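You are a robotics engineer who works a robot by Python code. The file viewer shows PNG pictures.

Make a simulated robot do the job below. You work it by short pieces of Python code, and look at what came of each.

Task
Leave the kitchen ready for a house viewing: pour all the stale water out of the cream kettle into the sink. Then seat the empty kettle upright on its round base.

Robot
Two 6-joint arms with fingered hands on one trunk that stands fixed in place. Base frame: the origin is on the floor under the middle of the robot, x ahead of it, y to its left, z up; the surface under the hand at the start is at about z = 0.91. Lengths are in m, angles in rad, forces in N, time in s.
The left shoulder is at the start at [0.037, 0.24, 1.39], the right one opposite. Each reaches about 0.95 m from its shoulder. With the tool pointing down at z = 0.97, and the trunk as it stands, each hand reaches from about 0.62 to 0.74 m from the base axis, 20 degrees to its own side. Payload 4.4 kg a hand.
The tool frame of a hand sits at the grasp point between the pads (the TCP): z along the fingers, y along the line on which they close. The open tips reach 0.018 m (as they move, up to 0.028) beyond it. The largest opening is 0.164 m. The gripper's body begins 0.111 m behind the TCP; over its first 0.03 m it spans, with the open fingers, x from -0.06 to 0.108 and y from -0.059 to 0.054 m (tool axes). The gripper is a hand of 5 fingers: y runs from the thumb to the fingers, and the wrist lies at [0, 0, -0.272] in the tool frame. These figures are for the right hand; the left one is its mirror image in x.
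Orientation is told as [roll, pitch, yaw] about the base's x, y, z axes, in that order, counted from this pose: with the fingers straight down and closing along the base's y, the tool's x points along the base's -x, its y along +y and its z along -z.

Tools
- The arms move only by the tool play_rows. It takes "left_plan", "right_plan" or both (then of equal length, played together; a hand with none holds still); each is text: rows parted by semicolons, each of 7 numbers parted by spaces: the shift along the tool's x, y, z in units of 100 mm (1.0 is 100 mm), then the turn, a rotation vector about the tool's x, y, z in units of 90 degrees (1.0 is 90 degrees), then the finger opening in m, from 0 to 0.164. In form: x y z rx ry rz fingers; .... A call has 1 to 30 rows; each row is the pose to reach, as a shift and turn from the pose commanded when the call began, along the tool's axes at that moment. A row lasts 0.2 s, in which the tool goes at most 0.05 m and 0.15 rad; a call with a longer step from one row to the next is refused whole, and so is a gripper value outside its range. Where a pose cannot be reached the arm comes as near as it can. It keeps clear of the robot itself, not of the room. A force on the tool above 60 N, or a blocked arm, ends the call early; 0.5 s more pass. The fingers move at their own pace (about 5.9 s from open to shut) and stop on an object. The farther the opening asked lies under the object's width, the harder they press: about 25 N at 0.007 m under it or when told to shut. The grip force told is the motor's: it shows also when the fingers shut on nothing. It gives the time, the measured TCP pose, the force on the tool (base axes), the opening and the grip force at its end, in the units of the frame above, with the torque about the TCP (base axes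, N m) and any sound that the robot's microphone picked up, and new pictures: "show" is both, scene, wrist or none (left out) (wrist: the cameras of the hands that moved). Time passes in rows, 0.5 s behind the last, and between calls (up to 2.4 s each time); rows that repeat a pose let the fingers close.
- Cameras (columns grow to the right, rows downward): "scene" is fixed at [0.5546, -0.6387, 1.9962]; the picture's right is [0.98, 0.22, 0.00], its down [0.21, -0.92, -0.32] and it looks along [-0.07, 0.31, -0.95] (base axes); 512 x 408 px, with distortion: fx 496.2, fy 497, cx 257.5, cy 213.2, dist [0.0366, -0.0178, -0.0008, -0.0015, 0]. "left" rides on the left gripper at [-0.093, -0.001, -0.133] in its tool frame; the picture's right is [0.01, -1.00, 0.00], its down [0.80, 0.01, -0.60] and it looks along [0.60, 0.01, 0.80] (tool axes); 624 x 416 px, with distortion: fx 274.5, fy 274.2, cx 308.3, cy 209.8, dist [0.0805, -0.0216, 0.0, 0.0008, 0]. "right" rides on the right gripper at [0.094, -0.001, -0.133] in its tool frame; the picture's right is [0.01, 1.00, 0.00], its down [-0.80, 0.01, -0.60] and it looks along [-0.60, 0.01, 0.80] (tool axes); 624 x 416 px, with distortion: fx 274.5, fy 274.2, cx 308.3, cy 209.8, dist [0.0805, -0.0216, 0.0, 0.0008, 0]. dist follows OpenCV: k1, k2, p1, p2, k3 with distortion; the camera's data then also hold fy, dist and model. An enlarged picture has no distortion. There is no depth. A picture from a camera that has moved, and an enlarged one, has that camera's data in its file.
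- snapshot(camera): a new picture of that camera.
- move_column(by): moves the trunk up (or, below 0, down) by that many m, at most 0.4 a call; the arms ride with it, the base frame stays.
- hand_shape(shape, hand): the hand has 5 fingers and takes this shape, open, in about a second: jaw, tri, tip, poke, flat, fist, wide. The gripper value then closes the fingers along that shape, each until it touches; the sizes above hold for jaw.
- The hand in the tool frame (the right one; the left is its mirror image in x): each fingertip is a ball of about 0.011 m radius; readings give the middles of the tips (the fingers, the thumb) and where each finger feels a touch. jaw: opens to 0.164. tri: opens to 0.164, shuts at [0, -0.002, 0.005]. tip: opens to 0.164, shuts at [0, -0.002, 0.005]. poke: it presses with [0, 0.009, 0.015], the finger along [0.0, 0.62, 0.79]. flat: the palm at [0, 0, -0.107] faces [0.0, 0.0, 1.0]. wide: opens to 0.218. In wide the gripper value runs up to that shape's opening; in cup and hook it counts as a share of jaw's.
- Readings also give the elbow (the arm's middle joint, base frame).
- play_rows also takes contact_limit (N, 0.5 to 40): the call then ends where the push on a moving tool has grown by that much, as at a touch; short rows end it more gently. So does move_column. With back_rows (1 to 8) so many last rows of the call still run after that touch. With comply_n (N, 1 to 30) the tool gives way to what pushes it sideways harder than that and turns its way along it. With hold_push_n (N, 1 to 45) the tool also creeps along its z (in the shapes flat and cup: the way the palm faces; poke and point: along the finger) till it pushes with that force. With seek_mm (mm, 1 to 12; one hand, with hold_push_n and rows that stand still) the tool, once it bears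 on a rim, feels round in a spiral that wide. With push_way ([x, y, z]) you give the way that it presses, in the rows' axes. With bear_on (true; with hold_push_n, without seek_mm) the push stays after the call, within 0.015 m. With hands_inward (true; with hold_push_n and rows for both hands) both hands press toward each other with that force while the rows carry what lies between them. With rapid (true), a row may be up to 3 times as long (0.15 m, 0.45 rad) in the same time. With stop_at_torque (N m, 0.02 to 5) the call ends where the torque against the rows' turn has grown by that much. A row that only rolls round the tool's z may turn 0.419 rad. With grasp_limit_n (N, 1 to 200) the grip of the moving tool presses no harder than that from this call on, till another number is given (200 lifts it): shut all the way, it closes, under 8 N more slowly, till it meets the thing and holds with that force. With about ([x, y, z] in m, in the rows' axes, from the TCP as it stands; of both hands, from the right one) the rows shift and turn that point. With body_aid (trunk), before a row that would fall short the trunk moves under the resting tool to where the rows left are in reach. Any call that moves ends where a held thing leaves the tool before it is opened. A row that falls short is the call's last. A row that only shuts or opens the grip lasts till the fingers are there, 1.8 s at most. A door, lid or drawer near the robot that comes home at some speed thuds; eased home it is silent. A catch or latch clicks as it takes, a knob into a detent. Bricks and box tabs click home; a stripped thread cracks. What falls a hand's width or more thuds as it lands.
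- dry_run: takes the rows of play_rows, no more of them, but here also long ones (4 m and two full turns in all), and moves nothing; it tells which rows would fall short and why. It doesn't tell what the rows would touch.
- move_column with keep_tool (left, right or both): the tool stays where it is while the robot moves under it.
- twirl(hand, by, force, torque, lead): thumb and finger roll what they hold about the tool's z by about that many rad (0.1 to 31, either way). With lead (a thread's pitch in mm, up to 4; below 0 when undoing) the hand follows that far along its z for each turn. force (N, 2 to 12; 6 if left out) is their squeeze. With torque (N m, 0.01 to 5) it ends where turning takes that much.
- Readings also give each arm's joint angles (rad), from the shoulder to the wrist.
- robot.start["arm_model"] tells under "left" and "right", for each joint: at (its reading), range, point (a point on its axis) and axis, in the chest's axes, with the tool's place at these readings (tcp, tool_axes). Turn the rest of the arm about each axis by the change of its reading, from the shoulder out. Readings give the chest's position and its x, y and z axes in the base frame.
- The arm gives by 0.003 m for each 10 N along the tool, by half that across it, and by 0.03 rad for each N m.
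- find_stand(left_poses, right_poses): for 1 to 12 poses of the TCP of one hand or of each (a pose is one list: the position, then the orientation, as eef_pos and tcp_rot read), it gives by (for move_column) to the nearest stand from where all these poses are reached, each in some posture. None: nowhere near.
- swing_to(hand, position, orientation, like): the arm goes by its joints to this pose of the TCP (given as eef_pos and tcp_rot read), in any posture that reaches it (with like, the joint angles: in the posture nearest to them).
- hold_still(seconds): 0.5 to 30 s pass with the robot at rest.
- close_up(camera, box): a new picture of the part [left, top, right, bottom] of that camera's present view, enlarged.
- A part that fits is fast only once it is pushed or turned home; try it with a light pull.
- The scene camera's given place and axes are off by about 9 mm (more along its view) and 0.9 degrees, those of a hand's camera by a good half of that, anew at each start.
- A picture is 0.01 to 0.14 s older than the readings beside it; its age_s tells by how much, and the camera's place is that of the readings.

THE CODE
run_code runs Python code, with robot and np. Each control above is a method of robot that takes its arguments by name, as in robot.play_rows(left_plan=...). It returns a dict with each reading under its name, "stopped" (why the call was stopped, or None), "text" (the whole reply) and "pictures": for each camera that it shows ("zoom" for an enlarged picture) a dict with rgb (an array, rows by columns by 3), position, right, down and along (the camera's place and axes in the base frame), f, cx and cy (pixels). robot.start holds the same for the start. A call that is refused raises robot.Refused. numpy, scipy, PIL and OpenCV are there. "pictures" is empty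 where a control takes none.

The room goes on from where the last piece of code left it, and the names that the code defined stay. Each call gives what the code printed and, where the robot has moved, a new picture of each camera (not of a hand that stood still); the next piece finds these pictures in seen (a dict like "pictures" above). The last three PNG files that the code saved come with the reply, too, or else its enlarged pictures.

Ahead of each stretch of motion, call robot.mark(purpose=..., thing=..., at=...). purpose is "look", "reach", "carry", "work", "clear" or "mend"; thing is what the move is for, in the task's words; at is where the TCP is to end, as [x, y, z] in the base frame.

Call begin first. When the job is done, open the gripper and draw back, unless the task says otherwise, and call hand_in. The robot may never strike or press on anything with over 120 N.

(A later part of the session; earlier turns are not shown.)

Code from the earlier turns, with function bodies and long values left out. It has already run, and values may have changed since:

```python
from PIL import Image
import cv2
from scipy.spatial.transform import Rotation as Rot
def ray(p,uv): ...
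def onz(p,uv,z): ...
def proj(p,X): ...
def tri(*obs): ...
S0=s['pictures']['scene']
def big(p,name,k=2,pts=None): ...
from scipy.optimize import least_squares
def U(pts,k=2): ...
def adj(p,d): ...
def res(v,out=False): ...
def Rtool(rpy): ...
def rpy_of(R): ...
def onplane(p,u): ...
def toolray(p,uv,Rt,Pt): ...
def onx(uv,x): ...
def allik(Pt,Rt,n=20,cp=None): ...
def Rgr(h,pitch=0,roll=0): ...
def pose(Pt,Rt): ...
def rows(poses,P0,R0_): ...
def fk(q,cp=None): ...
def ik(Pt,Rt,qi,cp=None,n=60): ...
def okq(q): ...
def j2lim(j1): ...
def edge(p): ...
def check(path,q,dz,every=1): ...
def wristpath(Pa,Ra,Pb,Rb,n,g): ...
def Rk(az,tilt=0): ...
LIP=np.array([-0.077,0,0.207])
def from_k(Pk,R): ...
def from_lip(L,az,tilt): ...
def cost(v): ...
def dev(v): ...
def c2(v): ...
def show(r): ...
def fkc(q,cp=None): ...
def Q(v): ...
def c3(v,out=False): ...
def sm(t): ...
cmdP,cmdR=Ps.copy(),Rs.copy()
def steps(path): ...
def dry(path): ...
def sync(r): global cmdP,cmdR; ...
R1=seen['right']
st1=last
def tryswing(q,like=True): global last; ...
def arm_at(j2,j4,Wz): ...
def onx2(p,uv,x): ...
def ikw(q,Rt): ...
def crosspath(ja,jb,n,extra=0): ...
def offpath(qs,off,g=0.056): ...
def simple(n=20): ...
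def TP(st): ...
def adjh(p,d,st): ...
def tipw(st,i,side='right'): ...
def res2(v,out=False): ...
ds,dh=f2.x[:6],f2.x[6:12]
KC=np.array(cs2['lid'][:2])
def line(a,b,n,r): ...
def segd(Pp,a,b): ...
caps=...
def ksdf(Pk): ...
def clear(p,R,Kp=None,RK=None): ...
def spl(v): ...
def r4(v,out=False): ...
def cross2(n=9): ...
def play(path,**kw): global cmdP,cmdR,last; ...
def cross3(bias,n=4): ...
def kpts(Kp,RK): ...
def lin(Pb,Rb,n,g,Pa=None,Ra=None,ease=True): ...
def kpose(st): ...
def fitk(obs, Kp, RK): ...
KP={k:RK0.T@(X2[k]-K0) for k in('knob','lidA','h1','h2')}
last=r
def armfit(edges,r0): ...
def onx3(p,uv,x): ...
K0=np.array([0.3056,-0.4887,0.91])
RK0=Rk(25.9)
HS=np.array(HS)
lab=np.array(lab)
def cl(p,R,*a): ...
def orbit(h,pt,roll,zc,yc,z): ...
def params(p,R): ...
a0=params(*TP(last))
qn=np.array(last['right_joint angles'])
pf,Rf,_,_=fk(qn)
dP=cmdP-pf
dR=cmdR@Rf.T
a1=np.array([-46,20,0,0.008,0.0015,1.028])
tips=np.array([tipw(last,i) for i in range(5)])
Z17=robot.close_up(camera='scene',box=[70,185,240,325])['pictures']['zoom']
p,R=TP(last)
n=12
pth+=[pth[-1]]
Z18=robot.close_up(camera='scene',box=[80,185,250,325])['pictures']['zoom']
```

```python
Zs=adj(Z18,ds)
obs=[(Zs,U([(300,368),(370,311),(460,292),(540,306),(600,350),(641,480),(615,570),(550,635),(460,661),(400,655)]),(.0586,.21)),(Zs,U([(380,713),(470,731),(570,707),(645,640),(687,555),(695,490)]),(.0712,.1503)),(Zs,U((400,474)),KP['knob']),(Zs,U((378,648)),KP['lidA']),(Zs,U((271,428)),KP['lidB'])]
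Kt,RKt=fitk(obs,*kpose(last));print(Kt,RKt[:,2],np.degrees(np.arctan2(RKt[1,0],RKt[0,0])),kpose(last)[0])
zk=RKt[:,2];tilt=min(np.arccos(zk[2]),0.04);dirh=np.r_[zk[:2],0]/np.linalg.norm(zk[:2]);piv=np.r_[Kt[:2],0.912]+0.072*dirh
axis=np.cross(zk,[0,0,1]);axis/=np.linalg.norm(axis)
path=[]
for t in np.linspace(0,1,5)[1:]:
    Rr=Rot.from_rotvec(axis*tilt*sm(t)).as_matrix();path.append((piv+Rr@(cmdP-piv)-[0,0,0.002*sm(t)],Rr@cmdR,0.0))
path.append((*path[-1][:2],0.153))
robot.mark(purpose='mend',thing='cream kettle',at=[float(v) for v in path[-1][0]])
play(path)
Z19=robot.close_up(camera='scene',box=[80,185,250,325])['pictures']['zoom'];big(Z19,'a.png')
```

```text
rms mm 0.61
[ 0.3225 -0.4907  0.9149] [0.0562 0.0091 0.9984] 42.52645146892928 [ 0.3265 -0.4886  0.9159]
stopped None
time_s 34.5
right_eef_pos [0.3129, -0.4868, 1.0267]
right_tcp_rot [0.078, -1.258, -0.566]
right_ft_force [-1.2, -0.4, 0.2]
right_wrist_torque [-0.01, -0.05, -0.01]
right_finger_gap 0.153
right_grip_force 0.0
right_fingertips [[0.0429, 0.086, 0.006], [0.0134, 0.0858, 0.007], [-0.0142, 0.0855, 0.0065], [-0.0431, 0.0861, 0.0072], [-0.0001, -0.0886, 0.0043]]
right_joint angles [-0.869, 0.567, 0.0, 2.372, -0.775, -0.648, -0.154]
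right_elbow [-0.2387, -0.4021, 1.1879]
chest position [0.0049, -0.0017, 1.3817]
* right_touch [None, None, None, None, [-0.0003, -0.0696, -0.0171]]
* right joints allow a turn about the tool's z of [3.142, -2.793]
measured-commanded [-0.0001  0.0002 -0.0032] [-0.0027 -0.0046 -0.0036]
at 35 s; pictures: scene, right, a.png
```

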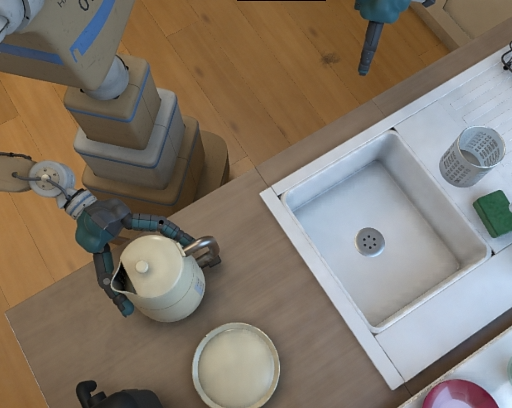

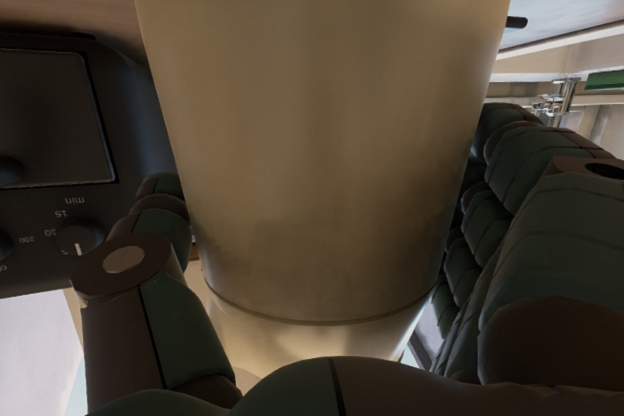

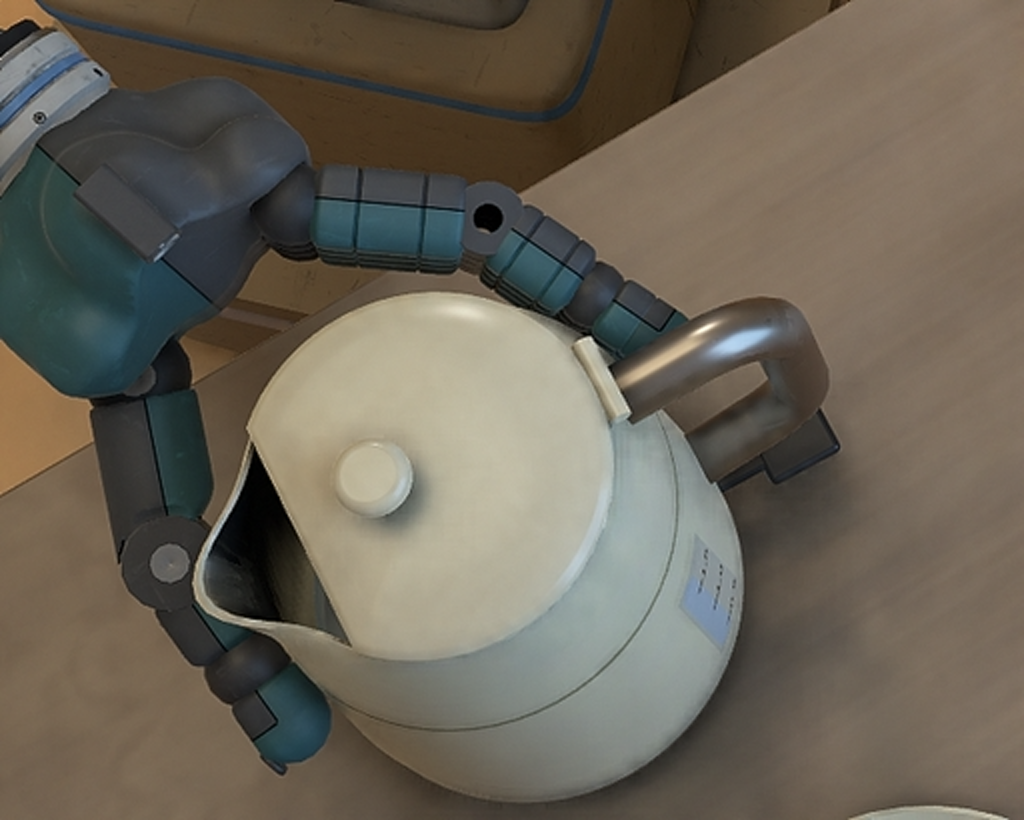

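```python
Zs=adj(Z19,ds)
lidp=U([(280,366),(350,309),(430,293),(510,305),(570,347),(613,480),(587,570),(520,635),(430,660),(380,657)]);seamp=U([(350,709),(450,730),(550,707),(625,640),(668,555),(677,490)])
c=least_squares(lambda c:[np.linalg.norm(onz(Zs,u,1.12)[:2]-c)-.0586 for u in lidp]+[np.linalg.norm(onz(Zs,u,1.0603)[:2]-c)-.0712 for u in seamp],KC);print(c.x,np.abs(c.fun).max())
A_,B_=onz(Zs,U((352,647)),1.1228),onz(Zs,U((248,429)),1.1228);az=np.degrees(np.arctan2(*(B_-A_)[1::-1]))-90
hh=onz(Zs,U((606,378)),1.119)[:2]-c.x;print(az,np.degrees(np.arctan2(hh[1],hh[0])))
az=(az+np.degrees(np.arctan2(hh[1],hh[0]))-0.8)/2
K0=np.r_[c.x,0.91];RK0=Rk(az);sync(last)
a0=params(*TP(last));print(a0,cl(*TP(last)))
a1=np.array([az-90.5,21,0,0.009,0.0035,1.028])
pth=[]
for t in np.linspace(0,1,10)[1:]:
    u=np.array([sm(t),sm(min(1,t*1.3)),sm(min(1,t*1.5)),sm(t),sm(min(1,t*3)),sm(min(1,t*1.3))])
    p,R=orbit(*(a0+(a1-a0)*u));pth.append((p,R,0.153));print(cl(p,R))
if dry(pth):
    robot.mark(purpose='mend',thing='cream kettle',at=[float(v) for v in p])
    play(pth,contact_limit=12);print(params(*TP(last)),cl(*TP(last)))
    tips=np.array([tipw(last,i) for i in range(5)])
    Z20=robot.close_up(camera='scene',box=[100,200,235,325])['pictures']['zoom']
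    big(adj(Z20,ds),'b.png',2,np.vstack([kpts(K0,RK0),tips]))
```

```text
[ 0.3252 -0.4899] 0.001394971779064641
42.06830431521459 42.39749027479815
[-27.7334  17.8656   1.4436   0.0123   0.0029   1.0267] {'th': 6.0, 'f0': 2.1, 'f1': 1.4, 'f2': 0.4, 'f3': 1.1, 'palm': 36.3}
{'th': 6.1, 'f0': 1.9, 'f1': 1.2, 'f2': 0.3, 'f3': 1.1, 'palm': 36.0}
{'th': 6.3, 'f0': 1.5, 'f1': 0.9, 'f2': 0.0, 'f3': 0.9, 'palm': 35.3}
{'th': 6.3, 'f0': 1.1, 'f1': 0.6, 'f2': -0.1, 'f3': 0.9, 'palm': 34.3}
{'th': 6.1, 'f0': 0.9, 'f1': 0.5, 'f2': -0.1, 'f3': 1.0, 'palm': 33.2}
{'th': 5.9, 'f0': 0.7, 'f1': 0.4, 'f2': -0.1, 'f3': 1.1, 'palm': 32.0}
{'th': 5.8, 'f0': 0.6, 'f1': 0.4, 'f2': -0.1, 'f3': 1.2, 'palm': 31.1}
{'th': 5.6, 'f0': 0.6, 'f1': 0.3, 'f2': -0.2, 'f3': 1.1, 'palm': 30.5}
{'th': 5.5, 'f0': 0.1, 'f1': 0.3, 'f2': -0.2, 'f3': 1.1, 'palm': 30.2}
{'th': 5.5, 'f0': -0.9, 'f1': 0.2, 'f2': -0.2, 'f3': 1.1, 'palm': 30.1}
steps [0.0008 0.0602] every row is in reach
right fingertips at the last pose, as now bent (base frame): [[0.375, -0.423, 0.986], [0.382, -0.431, 1.013], [0.389, -0.438, 1.039], [0.396, -0.446, 1.066], [0.252, -0.548, 1.027]]
stopped None
time_s 36.7
right_eef_pos [0.3156, -0.485, 1.0289]
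right_tcp_rot [0.006, -1.201, -0.852]
right_ft_force [-1.4, 1.6, -0.1]
right_wrist_torque [-0.01, 0.07, 0.2]
right_finger_gap 0.1539
right_grip_force 0.0
right_fingertips [[0.043, 0.0878, 0.0072], [0.0144, 0.0878, 0.0063], [-0.014, 0.0876, 0.0074], [-0.0425, 0.0883, 0.0071], [-0.0001, -0.0886, 0.0043]]
right_joint angles [-0.66, 0.105, 0.0, 2.428, -0.763, -0.946, -0.593]
right_elbow [-0.1829, -0.2602, 1.0875]
chest position [0.0062, -0.0007, 1.3818]
* right_touch [[0.044, 0.0928, 0.0159], None, None, [-0.0538, 0.0821, -0.0178], None]
* right joints allow a turn about the tool's z of [3.491, -2.269]
measured-commanded [-0.001   0.0005  0.0009] [0.0039 0.0005 0.003 ]
[-48.4473  21.1874   0.1333   0.01     0.0039   1.0289] {'th': 6.2, 'f0': 0.5, 'f1': 0.1, 'f2': -0.5, 'f3': 0.9, 'palm': 31.1}
at 37 s; pictures: scene, right, b.png
```

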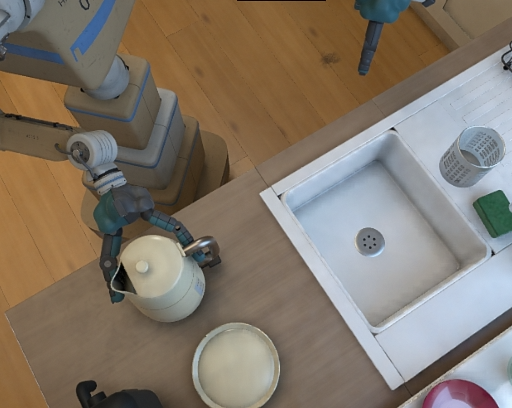

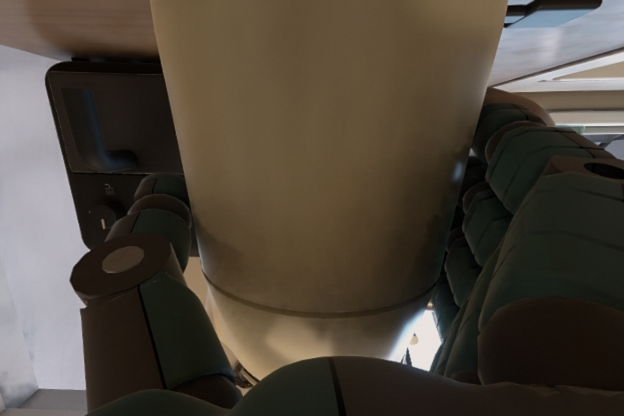

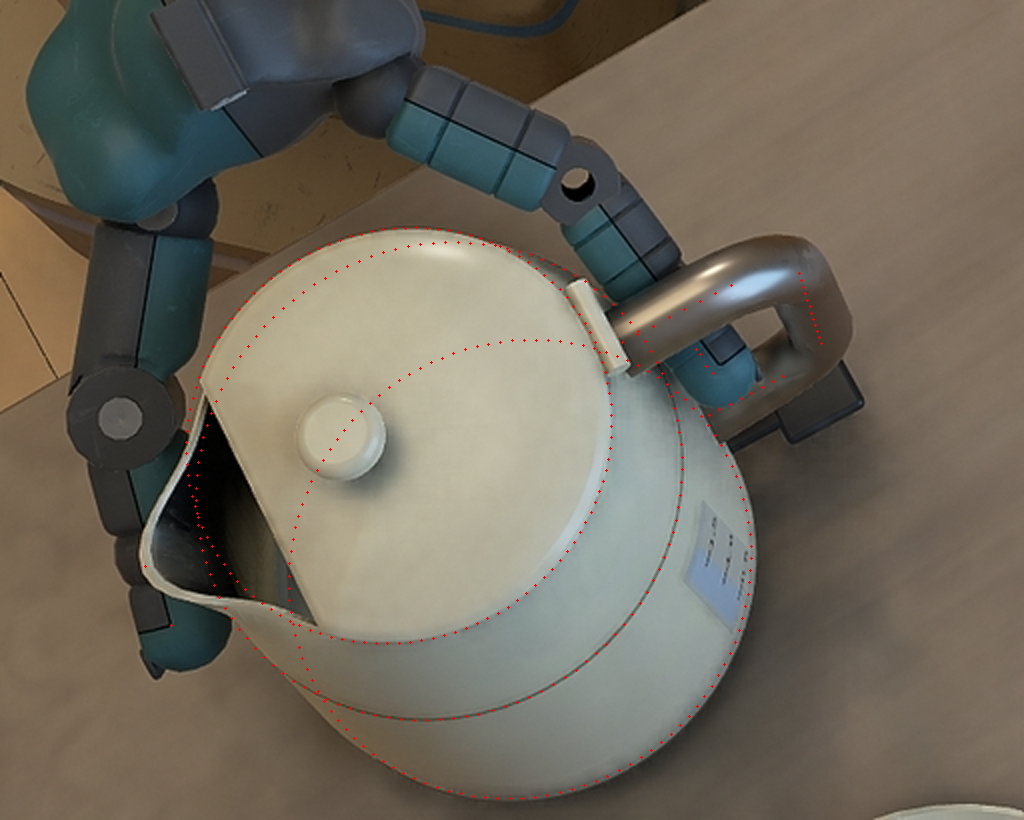

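```python
robot.mark(purpose='reach',thing='cream kettle',at=[float(v) for v in cmdP])
play([(cmdP,cmdR,0.0)])
stG=last;RG_=robot.snapshot(camera='right')['pictures']['right'];p,R=TP(last);Rkt=RK0.T@R;Pkt=RK0.T@(p-K0)
hz=cmdR[:,2]*[1,1,0];hz/=np.linalg.norm(hz);piv=K0-0.07*hz
pth=[]
for t in np.linspace(0,1,9)[1:]:
    Rr=Rot.from_rotvec(-np.radians(6)*sm(t)*cmdR[:,1]).as_matrix();pth.append((cmdP+[0,0,0.028*sm(t)],Rr@cmdR,0.0))
pth+=[pth[-1]]*2
if last['right_grip_force']>22 and dry(pth):
    robot.mark(purpose='carry',thing='cream kettle',at=[float(v) for v in pth[-1][0]])
    play(pth)
    Rb_=robot.snapshot(camera='right')['pictures']['right']
    Image.fromarray(cv2.resize(np.vstack([RG_['rgb'],Rb_['rgb']]),None,fx=1.6,fy=1.6,interpolation=cv2.INTER_CUBIC)).save('a.png')
    Z21=robot.close_up(camera='scene',box=[90,190,235,325])['pictures']['zoom']
    big(adj(Z21,ds),'b.png',2,kpts(*kpose(last)))
```

```text
stopped None
time_s 38.7
right_eef_pos [0.3153, -0.485, 1.029]
right_tcp_rot [0.008, -1.199, -0.852]
right_ft_force [-0.3, 3.8, 0.3]
right_wrist_torque [0.05, 0.03, 0.25]
right_finger_gap 0.1419
right_grip_force 24.8
right_fingertips [[0.043, 0.0804, 0.0066], [0.0144, 0.0805, 0.007], [-0.0138, 0.0815, 0.0069], [-0.0436, 0.0808, 0.0068], [-0.0001, -0.0831, 0.0036]]
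right_joint angles [-0.66, 0.106, 0.0, 2.428, -0.759, -0.946, -0.595]
right_elbow [-0.1809, -0.2618, 1.0875]
chest position [0.0063, -0.0006, 1.3818]
* left_mean force [-0.02, 0.22, -0.03]
* right_mean force [0.23, 2.83, -0.27]
* right_touch [[0.0429, 0.0743, 0.0097], [0.0134, 0.0728, 0.0085], [-0.014, 0.0738, 0.0036], [-0.055, 0.0787, -0.0186], [0.0004, -0.0712, 0.0067]]
* right joints allow a turn about the tool's z of [3.491, -2.269]
measured-commanded [-0.0013  0.0005  0.001 ] [0.0059 0.0013 0.0049]
steps [0.0051 0.0192] every row is in reach
right fingertips at the last pose, as now bent (base frame): [[0.375, -0.429, 1.013], [0.38, -0.435, 1.041], [0.384, -0.441, 1.068], [0.389, -0.446, 1.096], [0.257, -0.544, 1.055]]
stopped None
time_s 41.6
right_eef_pos [0.3177, -0.4865, 1.0562]
right_tcp_rot [-0.01, -1.301, -0.841]
right_ft_force [-0.5, -0.7, -14.8]
right_wrist_torque [0.03, 0.25, -0.03]
right_finger_gap 0.1409
right_grip_force 24.6
right_fingertips [[0.0433, 0.079, 0.0076], [0.0143, 0.0795, 0.0077], [-0.0137, 0.08, 0.0063], [-0.0432, 0.0797, 0.0065], [-0.0002, -0.0846, 0.0044]]
right_joint angles [-0.675, 0.052, 0.0, 2.44, -0.887, -0.862, -0.562]
right_elbow [-0.1828, -0.2436, 1.0918]
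chest position [0.0073, -0.002, 1.382]
* left_mean force [-0.12, -0.2, 0.02]
* right_mean force [-0.12, -0.15, -13.87]
* right_touch [[0.0428, 0.0737, 0.0095], [0.0137, 0.0723, 0.009], [-0.0143, 0.0718, 0.0056], [-0.0542, 0.0794, -0.0172], [-0.0007, -0.0733, 0.0068]]
* right joints allow a turn about the tool's z of [3.491, -2.443]
measured-commanded [ 0.0011 -0.001   0.0002] [ 0.0042  0.0073 -0.0012]
at 42 s; pictures: scene, right, a.png, b.png
```

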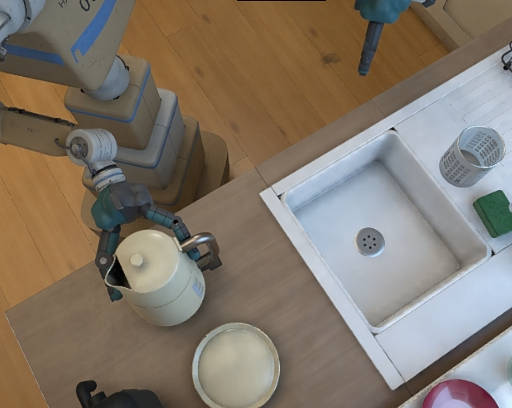

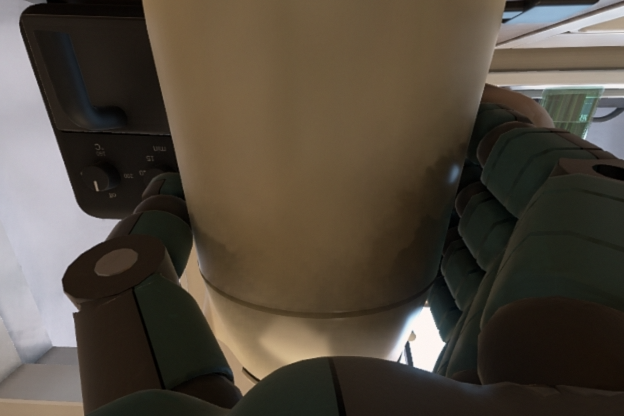

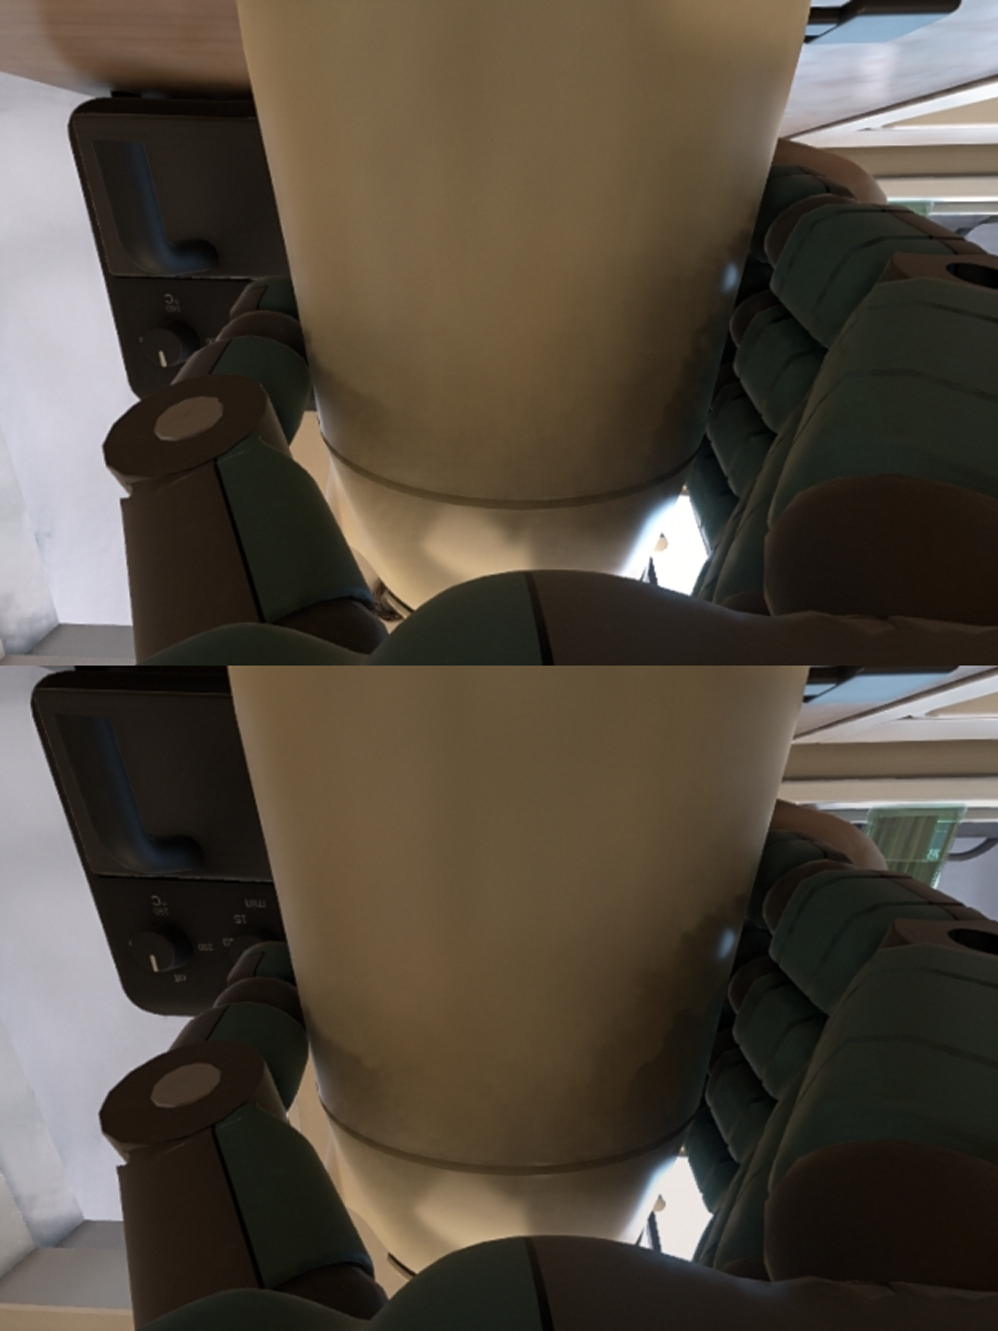

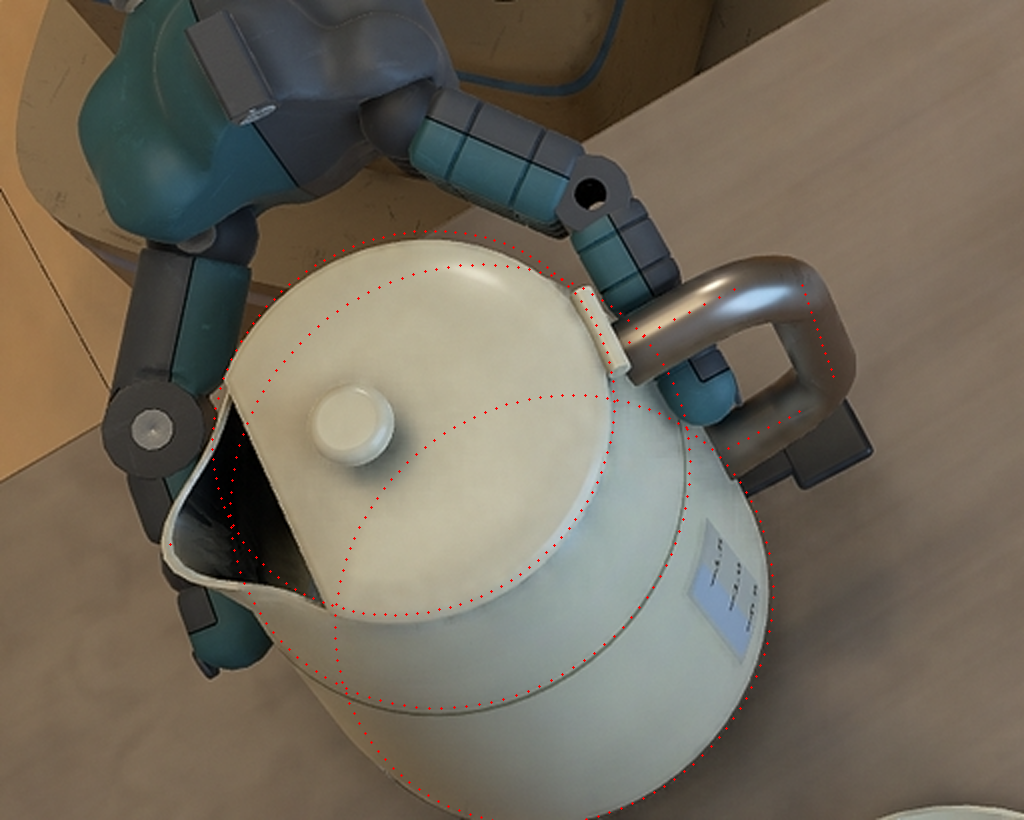

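```python
stL=last;RL=Rb_
qn=np.array(last['right_joint angles']);pf,Rf,_,_=fk(qn);dP=cmdP-pf;dR=cmdR@Rf.T
def Rk2(az,tilt,lean): return Rot.from_euler('ZXY',[az,-lean,-tilt],degrees=True).as_matrix()
def lipose(L,az,tilt,lean):
    R=Rk2(az,tilt,lean);return from_k(np.array(L)-R@LIP,R)
a=np.linspace(0,2*np.pi,24,endpoint=False)
KS=np.vstack([np.c_[r*np.cos(a),r*np.sin(a),z+0*a] for r,z in((.078,0),(.078,.05),(.076,.1),(.072,.15),(.06,.212))]+[LIP,[.13,0,.02],[.13,0,.18],[-.013,0,.236]])
hold_top=tri((adj(S0,ds),U((1446,441),3)),(adjh(R1,dh,st1),U((733,203))))[0];print('holder top',hold_top)
tap=np.array([0.945,-0.24,1.15])
def envclear(p,R):
    RK=R@Rkt.T;W=np.vstack([p-RK@Pkt+KS@RK.T,p+HS[:,:3]@R.T]);r=np.r_[np.zeros(len(KS)),HS[:,3]]
    dh_=np.hypot(np.maximum(0,np.linalg.norm(W[:,:2]-hold_top[:2],axis=1)-0.055),np.maximum(0,W[:,2]-hold_top[2]))-r
    return np.round([(W[:,2]-r).min()-0.92,dh_.min(),(segd(W,tap-[0,0,.02],tap+[0,0,.2])-r-0.015).min()],3)
def lipz(t): return 0.965+0.207*max(0,np.cos(np.radians(t)))+0.015*np.exp(-((t-92)/15)**2)+0.02*sm(np.clip((t-90)/25,0,1))
def pourpose(t,AZ,L): return lipose([L[0],L[1],lipz(t)],AZ,t,np.interp(t,[70,110],[7,3]))
for AZ,L in((85,(0.735,-0.275)),(100,(0.745,-0.275)),(112,(0.76,-0.275))):
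    print(AZ,L)
    pp=[pourpose(t,AZ,L) for t in(40,50,60,70,80,90,100,110,120,130)]
    check([(p-dP,dR.T@R) for p,R in pp],[0.3,0,0,2.1,-0.5,-1.2,-0.3],0)
    print([envclear(*x).tolist() for x in pp])
```

```text
holder top [ 0.9215 -0.0643  1.0367]
85 (0.735, -0.275)
0 [ 0.732 -0.163  1.105] [ 0.3  -0.01  1.68  0.11 -0.56 -0.96] e 0.000 j2m 0.11 forearm-counter 0.193
1 [ 0.73  -0.161  1.099] [ 0.28  0.01  1.65  0.26 -0.48 -0.91] e 0.000 j2m 0.14 forearm-counter 0.184
2 [ 0.727 -0.162  1.09 ] [ 0.26  0.03  1.61  0.46 -0.38 -0.93] e 0.000 j2m 0.16 forearm-counter 0.171
3 [ 0.724 -0.167  1.078] [ 0.24  0.06  1.54  0.8  -0.28 -1.08] e 0.000 j2m 0.19 forearm-counter 0.155
4 [ 0.723 -0.175  1.067] [ 0.23  0.08  1.48  1.23 -0.24 -1.32] e 0.000 j2m 0.21 forearm-counter 0.140
5 [ 0.721 -0.187  1.055] [ 0.23  0.11  1.41  1.79 -0.24 -1.69] e 0.000 j2m 0.24 forearm-counter 0.119
6 [ 0.72  -0.201  1.073] [ 0.23  0.14  1.42  1.97 -0.24 -1.66] e 0.000 j2m 0.27 forearm-counter 0.124
7 [ 0.72  -0.217  1.088] [ 0.23  0.17  1.42  2.18 -0.24 -1.67] e 0.000 j2m 0.29 forearm-counter 0.127
8 [ 0.718 -0.235  1.095] [ 0.23  0.19  1.39  2.51 -0.28 -1.81] e 0.000 j2m 0.32 forearm-counter 0.119
9 [ 0.716 -0.254  1.1  ] [ 0.23  0.2   1.36  2.78 -0.33 -1.89] e 0.000 j2m 0.33 forearm-counter 0.109
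[[0.045, 0.028, 0.124], [0.045, 0.028, 0.127], [0.045, 0.031, 0.129], [0.046, 0.036, 0.132], [0.042, 0.04, 0.135], [0.029, 0.045, 0.138], [0.048, 0.059, 0.133], [0.063, 0.081, 0.126], [0.055, 0.107, 0.123], [0.046, 0.133, 0.123]]
100 (0.745, -0.275)
0 [ 0.713 -0.166  1.105] [ 0.28  0.19  1.68  0.73 -0.62 -1.36] e 0.000 j2m 0.31 forearm-counter 0.175
1 [ 0.71  -0.165  1.099] [ 0.27  0.21  1.64  0.93 -0.57 -1.36] e 0.000 j2m 0.33 forearm-counter 0.171
2 [ 0.708 -0.167  1.09 ] [ 0.26  0.22  1.57  1.17 -0.52 -1.43] e 0.000 j2m 0.35 forearm-counter 0.163
3 [ 0.707 -0.172  1.078] [ 0.26  0.24  1.49  1.47 -0.49 -1.56] e 0.000 j2m 0.36 forearm-counter 0.153
4 [ 0.707 -0.181  1.067] [ 0.26  0.25  1.41  1.73 -0.5  -1.64] e 0.000 j2m 0.38 forearm-counter 0.144
5 [ 0.708 -0.192  1.055] [ 0.27  0.26  1.31  1.98 -0.54 -1.72] e 0.000 j2m 0.39 forearm-counter 0.119
6 [ 0.711 -0.206  1.073] [ 0.28  0.29  1.3   2.09 -0.55 -1.62] e 0.000 j2m 0.42 forearm-counter 0.124
7 [ 0.715 -0.222  1.088] [ 0.29  0.32  1.28  2.21 -0.56 -1.53] e 0.000 j2m 0.44 forearm-counter 0.127
8 [ 0.717 -0.239  1.095] [ 0.3   0.33  1.23  2.38 -0.58 -1.52] e 0.000 j2m 0.46 forearm-counter 0.119
9 [ 0.72  -0.258  1.1  ] [ 0.31  0.34  1.18  2.54 -0.61 -1.49] e 0.000 j2m 0.47 forearm-counter 0.109
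[[0.045, 0.066, 0.141], [0.045, 0.071, 0.141], [0.045, 0.078, 0.14], [0.046, 0.082, 0.14], [0.042, 0.085, 0.141], [0.029, 0.087, 0.146], [0.048, 0.096, 0.136], [0.063, 0.107, 0.129], [0.055, 0.123, 0.128], [0.046, 0.139, 0.123]]
112 (0.76, -0.275)
0 [ 0.706 -0.174  1.105] [ 0.33  0.34  1.58  1.22 -0.7  -1.68] e 0.000 j2m 0.46 forearm-counter 0.174
1 [ 0.703 -0.174  1.099] [ 0.32  0.35  1.52  1.4  -0.69 -1.69] e 0.000 j2m 0.47 forearm-counter 0.173
2 [ 0.701 -0.176  1.09 ] [ 0.32  0.35  1.44  1.59 -0.7  -1.73] e 0.000 j2m 0.48 forearm-counter 0.170
3 [ 0.701 -0.182  1.078] [ 0.33  0.36  1.33  1.8  -0.72 -1.78] e 0.000 j2m 0.48 forearm-counter 0.166
4 [ 0.703 -0.19   1.067] [ 0.35  0.36  1.23  1.96 -0.77 -1.78] e 0.000 j2m 0.48 forearm-counter 0.144
5 [ 0.707 -0.2    1.055] [ 0.38  0.37  1.1   2.12 -0.83 -1.78] e 0.000 j2m 0.48 forearm-counter 0.119
6 [ 0.712 -0.213  1.073] [ 0.4   0.39  1.07  2.2  -0.85 -1.65] e 0.000 j2m 0.50 forearm-counter 0.124
7 [ 0.719 -0.228  1.088] [ 0.42  0.41  1.03  2.28 -0.86 -1.54] e 0.000 j2m 0.53 forearm-counter 0.127
8 [ 0.725 -0.245  1.095] [ 0.45  0.41  0.95  2.39 -0.9  -1.47] e 0.000 j2m 0.54 forearm-counter 0.118
9 [ 0.732 -0.263  1.1  ] [ 0.48  0.42  0.87  2.5  -0.94 -1.39] e 0.000 j2m 0.55 forearm-counter 0.109
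[[0.045, 0.09, 0.139], [0.045, 0.095, 0.137], [0.045, 0.099, 0.133], [0.046, 0.103, 0.132], [0.042, 0.105, 0.131], [0.029, 0.105, 0.133], [0.048, 0.11, 0.129], [0.063, 0.119, 0.122], [0.055, 0.13, 0.115], [0.046, 0.14, 0.111]]
at 42 s; pictures: none, as the robot has not moved
```

```python
AZ=98;LP=(0.742,-0.255)
Pe,Re=pourpose(42,AZ,LP)
def ang(R): 
    a=Rot.from_matrix(R@Rkt.T).as_euler('ZXY',degrees=True);return np.array([a[0],-a[2],-a[1]])
b0=ang(cmdR);b1=ang(Re);print(b0,b1)
Wa=cmdP-0.272*cmdR[:,2];Wb=Pe-0.272*Re[:,2];pth=[]
for t in np.linspace(0,1,25)[1:]:
    u=sm(t);R=Rk2(b0[0]+(b1[0]-b0[0])*u,b0[1]+(b1[1]-b0[1])*sm(np.clip((t-.3)/.7,0,1)),b0[2]+(b1[2]-b0[2])*u+2*np.sin(np.pi*t))@Rkt
    p=Wa+(Wb-Wa)*u+0.272*R[:,2];p[2]=cmdP[2]+(Pe[2]-cmdP[2])*sm(min(1,t*1.6));pth.append((p,R,0.0))
print([envclear(p,R).tolist() for p,R,_ in pth[::2]])
check([(p-dP,dR.T@R) for p,R,_ in pth],qn,0,3)
if dry(pth+[(*pourpose(t,AZ,LP),0.0) for t in(55,70,85,100,112,125)]) and steps(pth)[0]<0.05:
    robot.mark(purpose='carry',thing='cream kettle',at=[float(v) for v in Pe])
    play(pth)
    Z22=robot.close_up(camera='scene',box=[230,90,480,320])['pictures']['zoom']
    big(adj(Z22,ds),'b.png',2,kpts(*kpose(last)))
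```

```text
[41.5561 -0.191   6.301 ] [98. 42.  7.]
[[0.011, 0.544, 0.532], [0.014, 0.523, 0.513], [0.021, 0.485, 0.479], [0.029, 0.435, 0.436], [0.038, 0.374, 0.39], [0.044, 0.306, 0.33], [0.047, 0.242, 0.262], [0.045, 0.18, 0.211], [0.043, 0.121, 0.177], [0.042, 0.083, 0.161], [0.044, 0.066, 0.15], [0.045, 0.062, 0.147]]
0 [ 0.314 -0.485  1.06 ] [-0.67  0.05  2.44 -0.89 -0.86 -0.56] e 0.000 j2m 0.19 forearm-counter 0.250
3 [ 0.35  -0.471  1.067] [-0.59  0.05  2.42 -0.84 -0.84 -0.65] e 0.000 j2m 0.18 forearm-counter 0.246
6 [ 0.416 -0.44   1.08 ] [-0.44  0.05  2.37 -0.72 -0.83 -0.82] e 0.000 j2m 0.18 forearm-counter 0.244
9 [ 0.499 -0.39   1.093] [-0.26  0.06  2.29 -0.52 -0.81 -0.97] e 0.000 j2m 0.19 forearm-counter 0.236
12 [ 0.581 -0.323  1.102] [-0.08  0.07  2.16 -0.27 -0.76 -1.05] e 0.000 j2m 0.21 forearm-counter 0.217
15 [ 0.646 -0.251  1.104] [ 0.07  0.09  1.99  0.04 -0.68 -1.12] e 0.000 j2m 0.22 forearm-counter 0.197
18 [ 0.689 -0.19   1.104] [ 0.19  0.1   1.82  0.36 -0.62 -1.21] e 0.000 j2m 0.23 forearm-counter 0.185
21 [ 0.709 -0.153  1.104] [ 0.26  0.11  1.71  0.59 -0.6  -1.29] e 0.000 j2m 0.23 forearm-counter 0.181
23 [ 0.713 -0.145  1.104] [ 0.28  0.11  1.69  0.63 -0.61 -1.3 ] e 0.000 j2m 0.23 forearm-counter 0.180
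steps [0.0358 0.2631] every row is in reach
right fingertips at the last pose, as now bent (base frame): [[0.711, -0.242, 1.185], [0.725, -0.262, 1.17], [0.739, -0.282, 1.155], [0.753, -0.302, 1.14], [0.722, -0.179, 1.028]]
stopped None
time_s 47.6
right_eef_pos [0.7196, -0.1473, 1.1016]
right_tcp_rot [1.346, -0.81, -1.024]
right_ft_force [-0.2, 0.0, -14.1]
right_wrist_torque [-0.51, 0.08, 0.01]
right_finger_gap 0.1411
right_grip_force 24.7
right_fingertips [[0.0426, 0.0781, 0.0072], [0.0137, 0.0784, 0.0072], [-0.0148, 0.0791, 0.0069], [-0.0427, 0.0779, 0.0063], [-0.0008, -0.0854, 0.0032]]
right_joint angles [0.267, 0.108, 0.0, 1.712, 0.63, -0.606, -1.297]
right_elbow [0.1486, -0.2744, 1.0502]
chest position [0.0132, 0.0003, 1.3811]
* right_touch [[0.0419, 0.0688, 0.0084], [0.0145, 0.0707, 0.0086], [-0.0136, 0.0705, 0.0065], [-0.0516, 0.0772, -0.0098], [0.0004, -0.0752, 0.0051]]
* right joints allow a turn about the tool's z of [4.189, -1.571]
measured-commanded [ 0.0014 -0.0032  0.0005] [ 0.0074  0.0004 -0.0047]
at 48 s; pictures: scene, right, b.png
```

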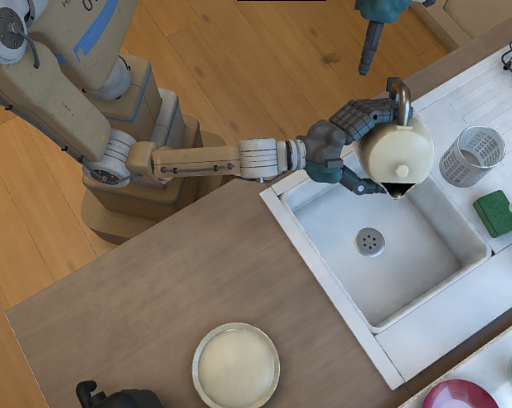

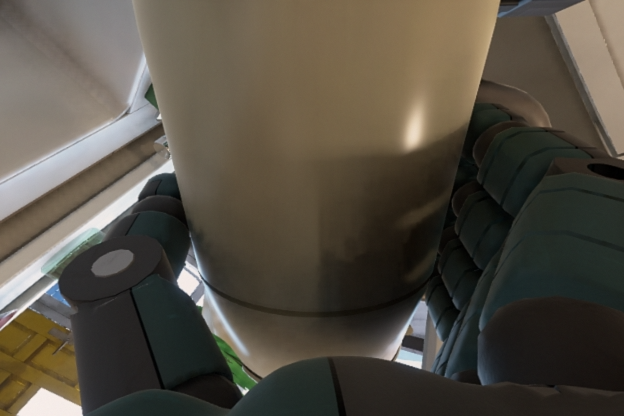

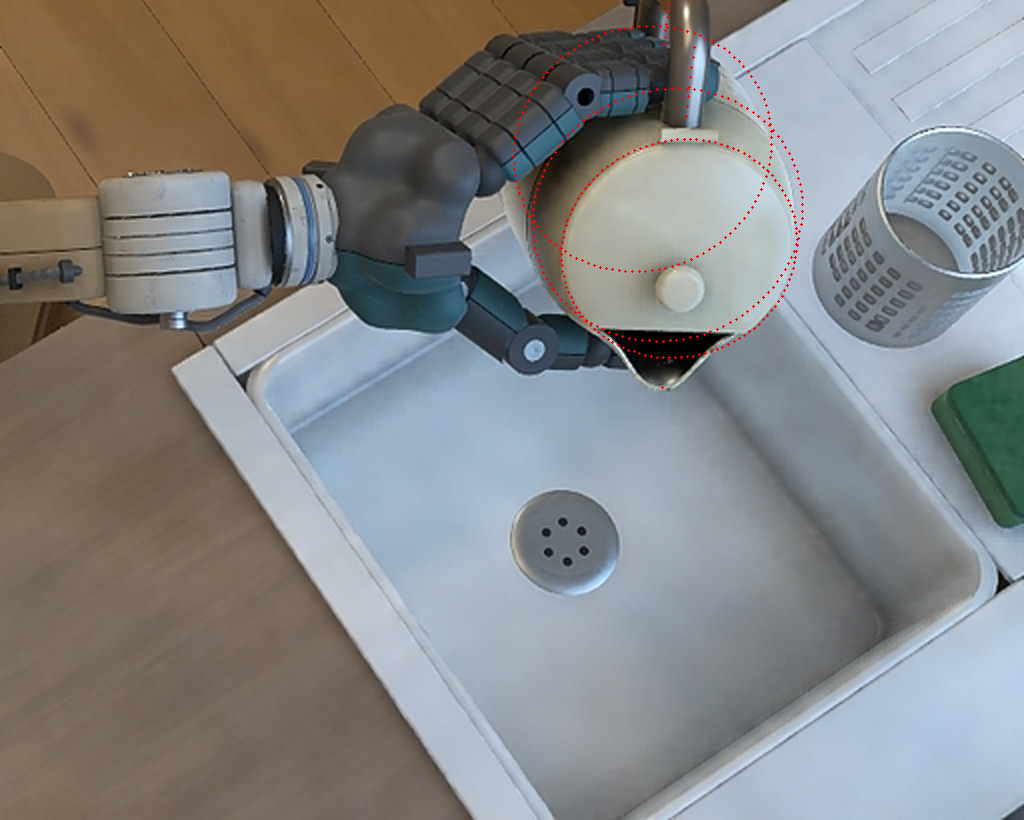

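```python
ts=[42+44*(0.5*t+0.5*sm(t)) for t in np.linspace(0,1,23)[1:]]
pth=[(*pourpose(t,AZ,LP),0.0) for t in ts]
if dry(pth):
    robot.mark(purpose='work',thing='stale water in the cream kettle',at=[float(v) for v in pth[-1][0]])
    play(pth)
    Z23=robot.close_up(camera='scene',box=[230,90,480,320])['pictures']['zoom']
    big(adj(Z23,ds),'b.png',2,kpts(*kpose(last)))
```

```text
steps [0.0034 0.0436] every row is in reach
right fingertips at the last pose, as now bent (base frame): [[0.691, -0.122, 1.132], [0.705, -0.147, 1.136], [0.718, -0.172, 1.139], [0.733, -0.197, 1.14], [0.724, -0.17, 0.973]]
stopped None
time_s 52.7
right_eef_pos [0.7131, -0.1669, 1.0588]
right_tcp_rot [1.635, -0.088, -1.07]
right_ft_force [0.3, 0.6, -14.1]
right_wrist_torque [-0.6, 0.01, -0.02]
right_finger_gap 0.1394
right_grip_force 25.3
right_fingertips [[0.0433, 0.0765, 0.0071], [0.0143, 0.0768, 0.0066], [-0.0146, 0.0772, 0.0075], [-0.0428, 0.0768, 0.0072], [0.0003, -0.0883, 0.0038]]
right_joint angles [0.243, 0.194, 0.0, 1.412, 1.777, -0.464, -1.639]
right_elbow [0.1407, -0.3041, 1.0534]
chest position [0.0131, -0.0001, 1.3811]
* right_touch [[0.0425, 0.0695, 0.0099], [0.014, 0.0682, 0.0086], [-0.0143, 0.0674, 0.006], [-0.0516, 0.0758, -0.0097], [0.0004, -0.0768, 0.0053]]
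* right joints allow a turn about the tool's z of [4.538, -1.396]
measured-commanded [ 0.0003 -0.0016  0.0012] [ 0.008  -0.0001 -0.0041]
at 53 s; pictures: scene, right, b.png
```

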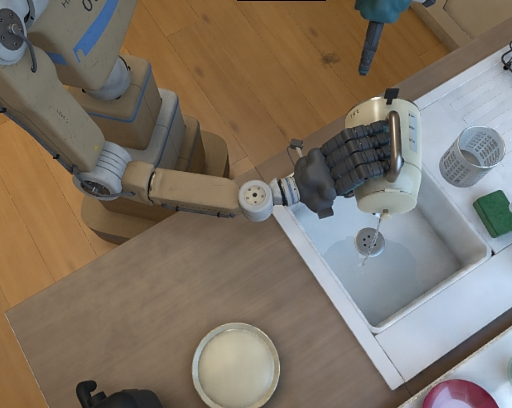

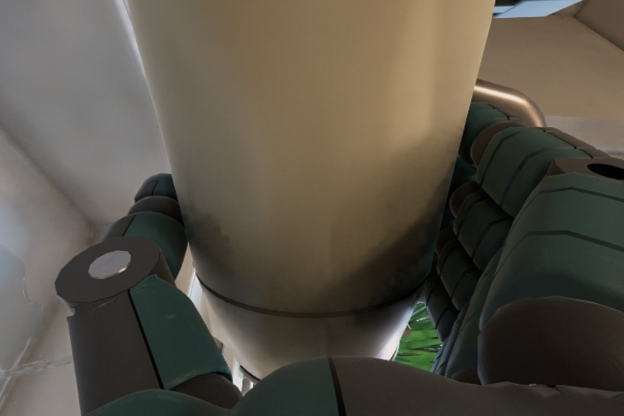

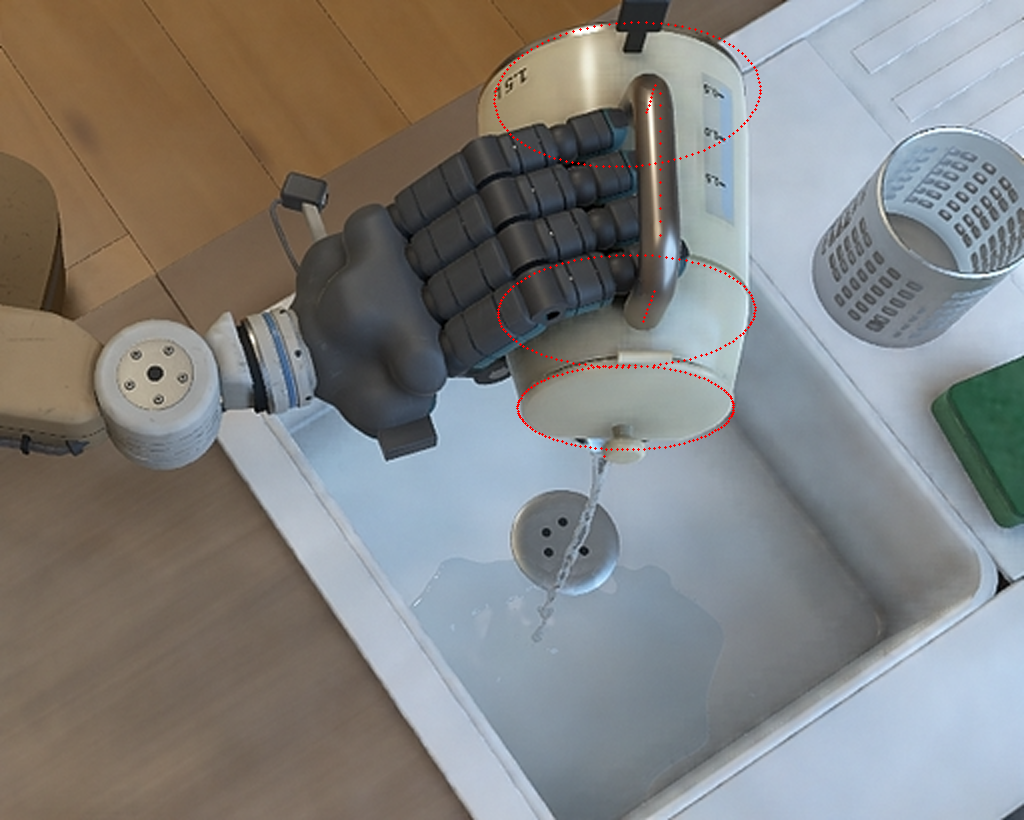

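```python
ts=[86+24*(0.5*t+0.5*sm(t)) for t in np.linspace(0,1,19)[1:]]
LP2=(0.745,-0.24)
pth=[(*pourpose(t,AZ,np.array(LP)+(np.array(LP2)-LP)*min(1,(t-86)/15)),0.0) for t in ts];pth+=[pth[-1]]*5
if dry(pth):
    robot.mark(purpose='work',thing='stale water in the cream kettle',at=[float(v) for v in pth[-1][0]])
    play(pth)
    Z24=robot.close_up(camera='scene',box=[230,90,480,320])['pictures']['zoom']
    big(adj(Z24,ds),'b.png',2,kpts(*kpose(last)))
```

```text
steps [0.0036 0.0292] every row is in reach
right fingertips at the last pose, as now bent (base frame): [[0.707, -0.175, 1.172], [0.722, -0.199, 1.163], [0.736, -0.222, 1.154], [0.75, -0.245, 1.145], [0.725, -0.154, 1.003]]
stopped None
time_s 61.6
right_eef_pos [0.7229, -0.1858, 1.0857]
right_tcp_rot [1.751, 0.312, -1.025]
right_ft_force [-1.3, -0.3, -10.3]
right_wrist_torque [-0.38, 0.02, 0.0]
right_finger_gap 0.1394
right_grip_force 25.0
right_fingertips [[0.0433, 0.0765, 0.0071], [0.0143, 0.0768, 0.0066], [-0.0146, 0.0772, 0.0075], [-0.0428, 0.0768, 0.0072], [-0.0001, -0.0862, 0.0035]]
right_joint angles [0.274, 0.229, 0.0, 1.351, 2.105, -0.476, -1.51]
right_elbow [0.1491, -0.3156, 1.058]
chest position [0.0124, -0.0, 1.3812]
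* left_mean force [0.23, -0.16, 0.0]
* right_mean force [0.16, -0.24, -10.32]
* right_touch [[0.0429, 0.0678, 0.0085], [0.0134, 0.068, 0.0089], [-0.0137, 0.0691, 0.0061], [-0.0516, 0.0764, -0.0107], [0.0002, -0.0772, 0.006]]
* right joints allow a turn about the tool's z of [4.538, -1.396]
measured-commanded [ 0.0012 -0.0008  0.0013] [ 0.0037  0.0018 -0.0037]
at 62 s; pictures: scene, right, b.png
```

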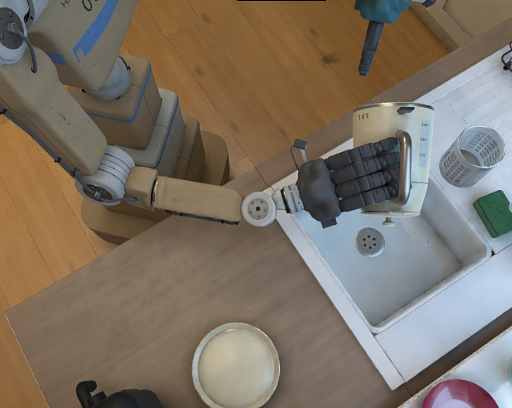

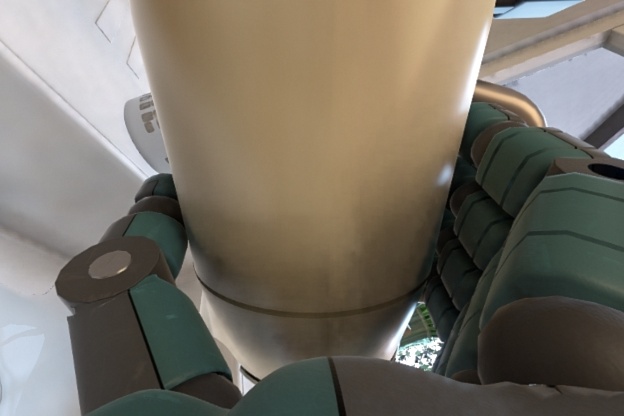

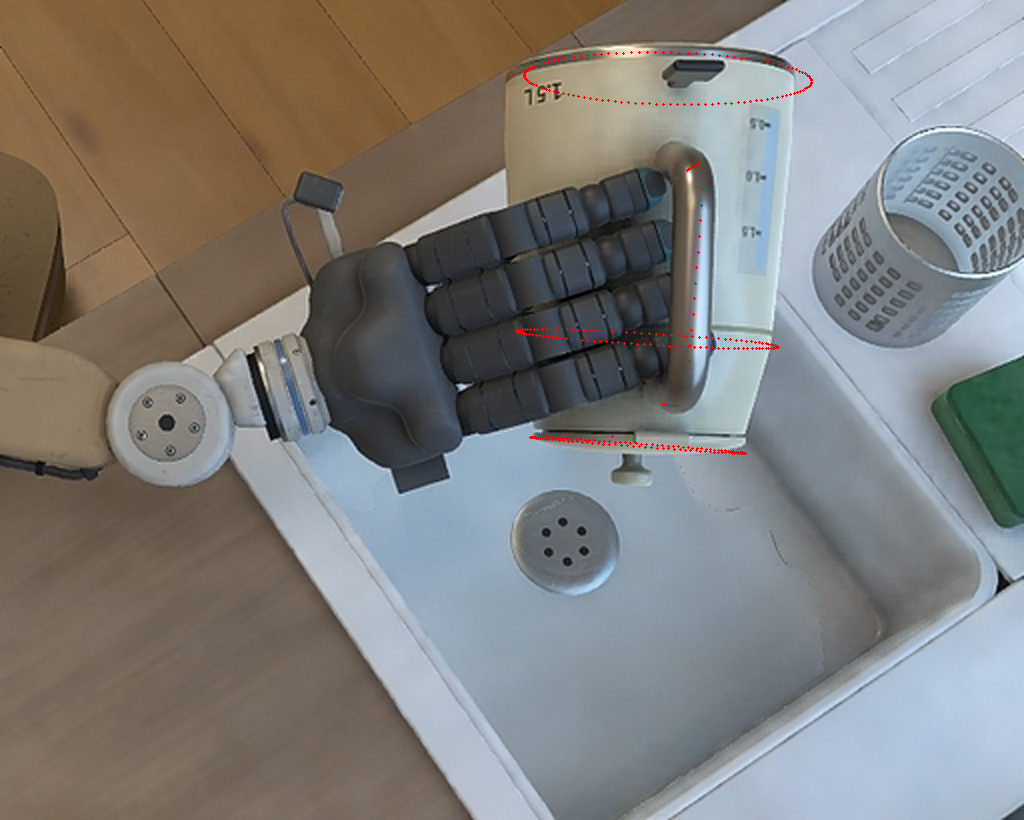

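```python
pth=[(*pourpose(110+13*sm(t),AZ,LP2),0.0) for t in np.linspace(0,1,9)[1:]]
if dry(pth):
    robot.mark(purpose='work',thing='stale water in the cream kettle',at=[float(v) for v in pth[-1][0]])
    play(pth,show='both');pa=last['pictures']
    r=robot.hold_still(seconds=2);print(r['right_mean force'],r['right_wrist_torque']);last=r
    Z25=robot.close_up(camera='scene',box=[290,160,450,290])['pictures']['zoom']
    Image.fromarray(cv2.resize(pa['scene']['rgb'][130:320,270:480],None,fx=4,fy=4,interpolation=cv2.INTER_CUBIC)).save('a.png');big(Z25,'b.png');big(pa['right'],'c.png')
```

```text
steps [0.0046 0.0417] every row is in reach
right fingertips at the last pose, as now bent (base frame): [[0.713, -0.219, 1.181], [0.727, -0.239, 1.167], [0.741, -0.26, 1.153], [0.755, -0.28, 1.139], [0.724, -0.161, 1.022]]
stopped None
time_s 63.6
right_eef_pos [0.7262, -0.2109, 1.0952]
right_tcp_rot [1.859, 0.519, -0.971]
right_ft_force [-0.4, -0.3, -10.7]
right_wrist_torque [-0.31, 0.04, 0.02]
right_finger_gap 0.1394
right_grip_force 25.3
right_fingertips [[0.0433, 0.0765, 0.0071], [0.0143, 0.0768, 0.0066], [-0.0146, 0.0772, 0.0075], [-0.0428, 0.0768, 0.0072], [-0.0001, -0.0862, 0.0035]]
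right_joint angles [0.283, 0.251, 0.0, 1.293, 2.374, -0.508, -1.534]
right_elbow [0.1529, -0.3234, 1.0611]
chest position [0.0124, -0.0002, 1.3812]
* right_touch [[0.0421, 0.0674, 0.0091], [0.0141, 0.0682, 0.0093], [-0.0144, 0.0693, 0.0066], [-0.0527, 0.0767, -0.0107], [-0.0001, -0.078, 0.007]]
* right joints allow a turn about the tool's z of [4.538, -1.396]
measured-commanded [ 0.0017 -0.0024  0.0016] [ 0.0066  0.0003 -0.0054]
[0.2, -0.24, -10.4] [-0.36, 0.02, -0.01]
at 66 s; pictures: scene, right, a.png, b.png, c.png
```

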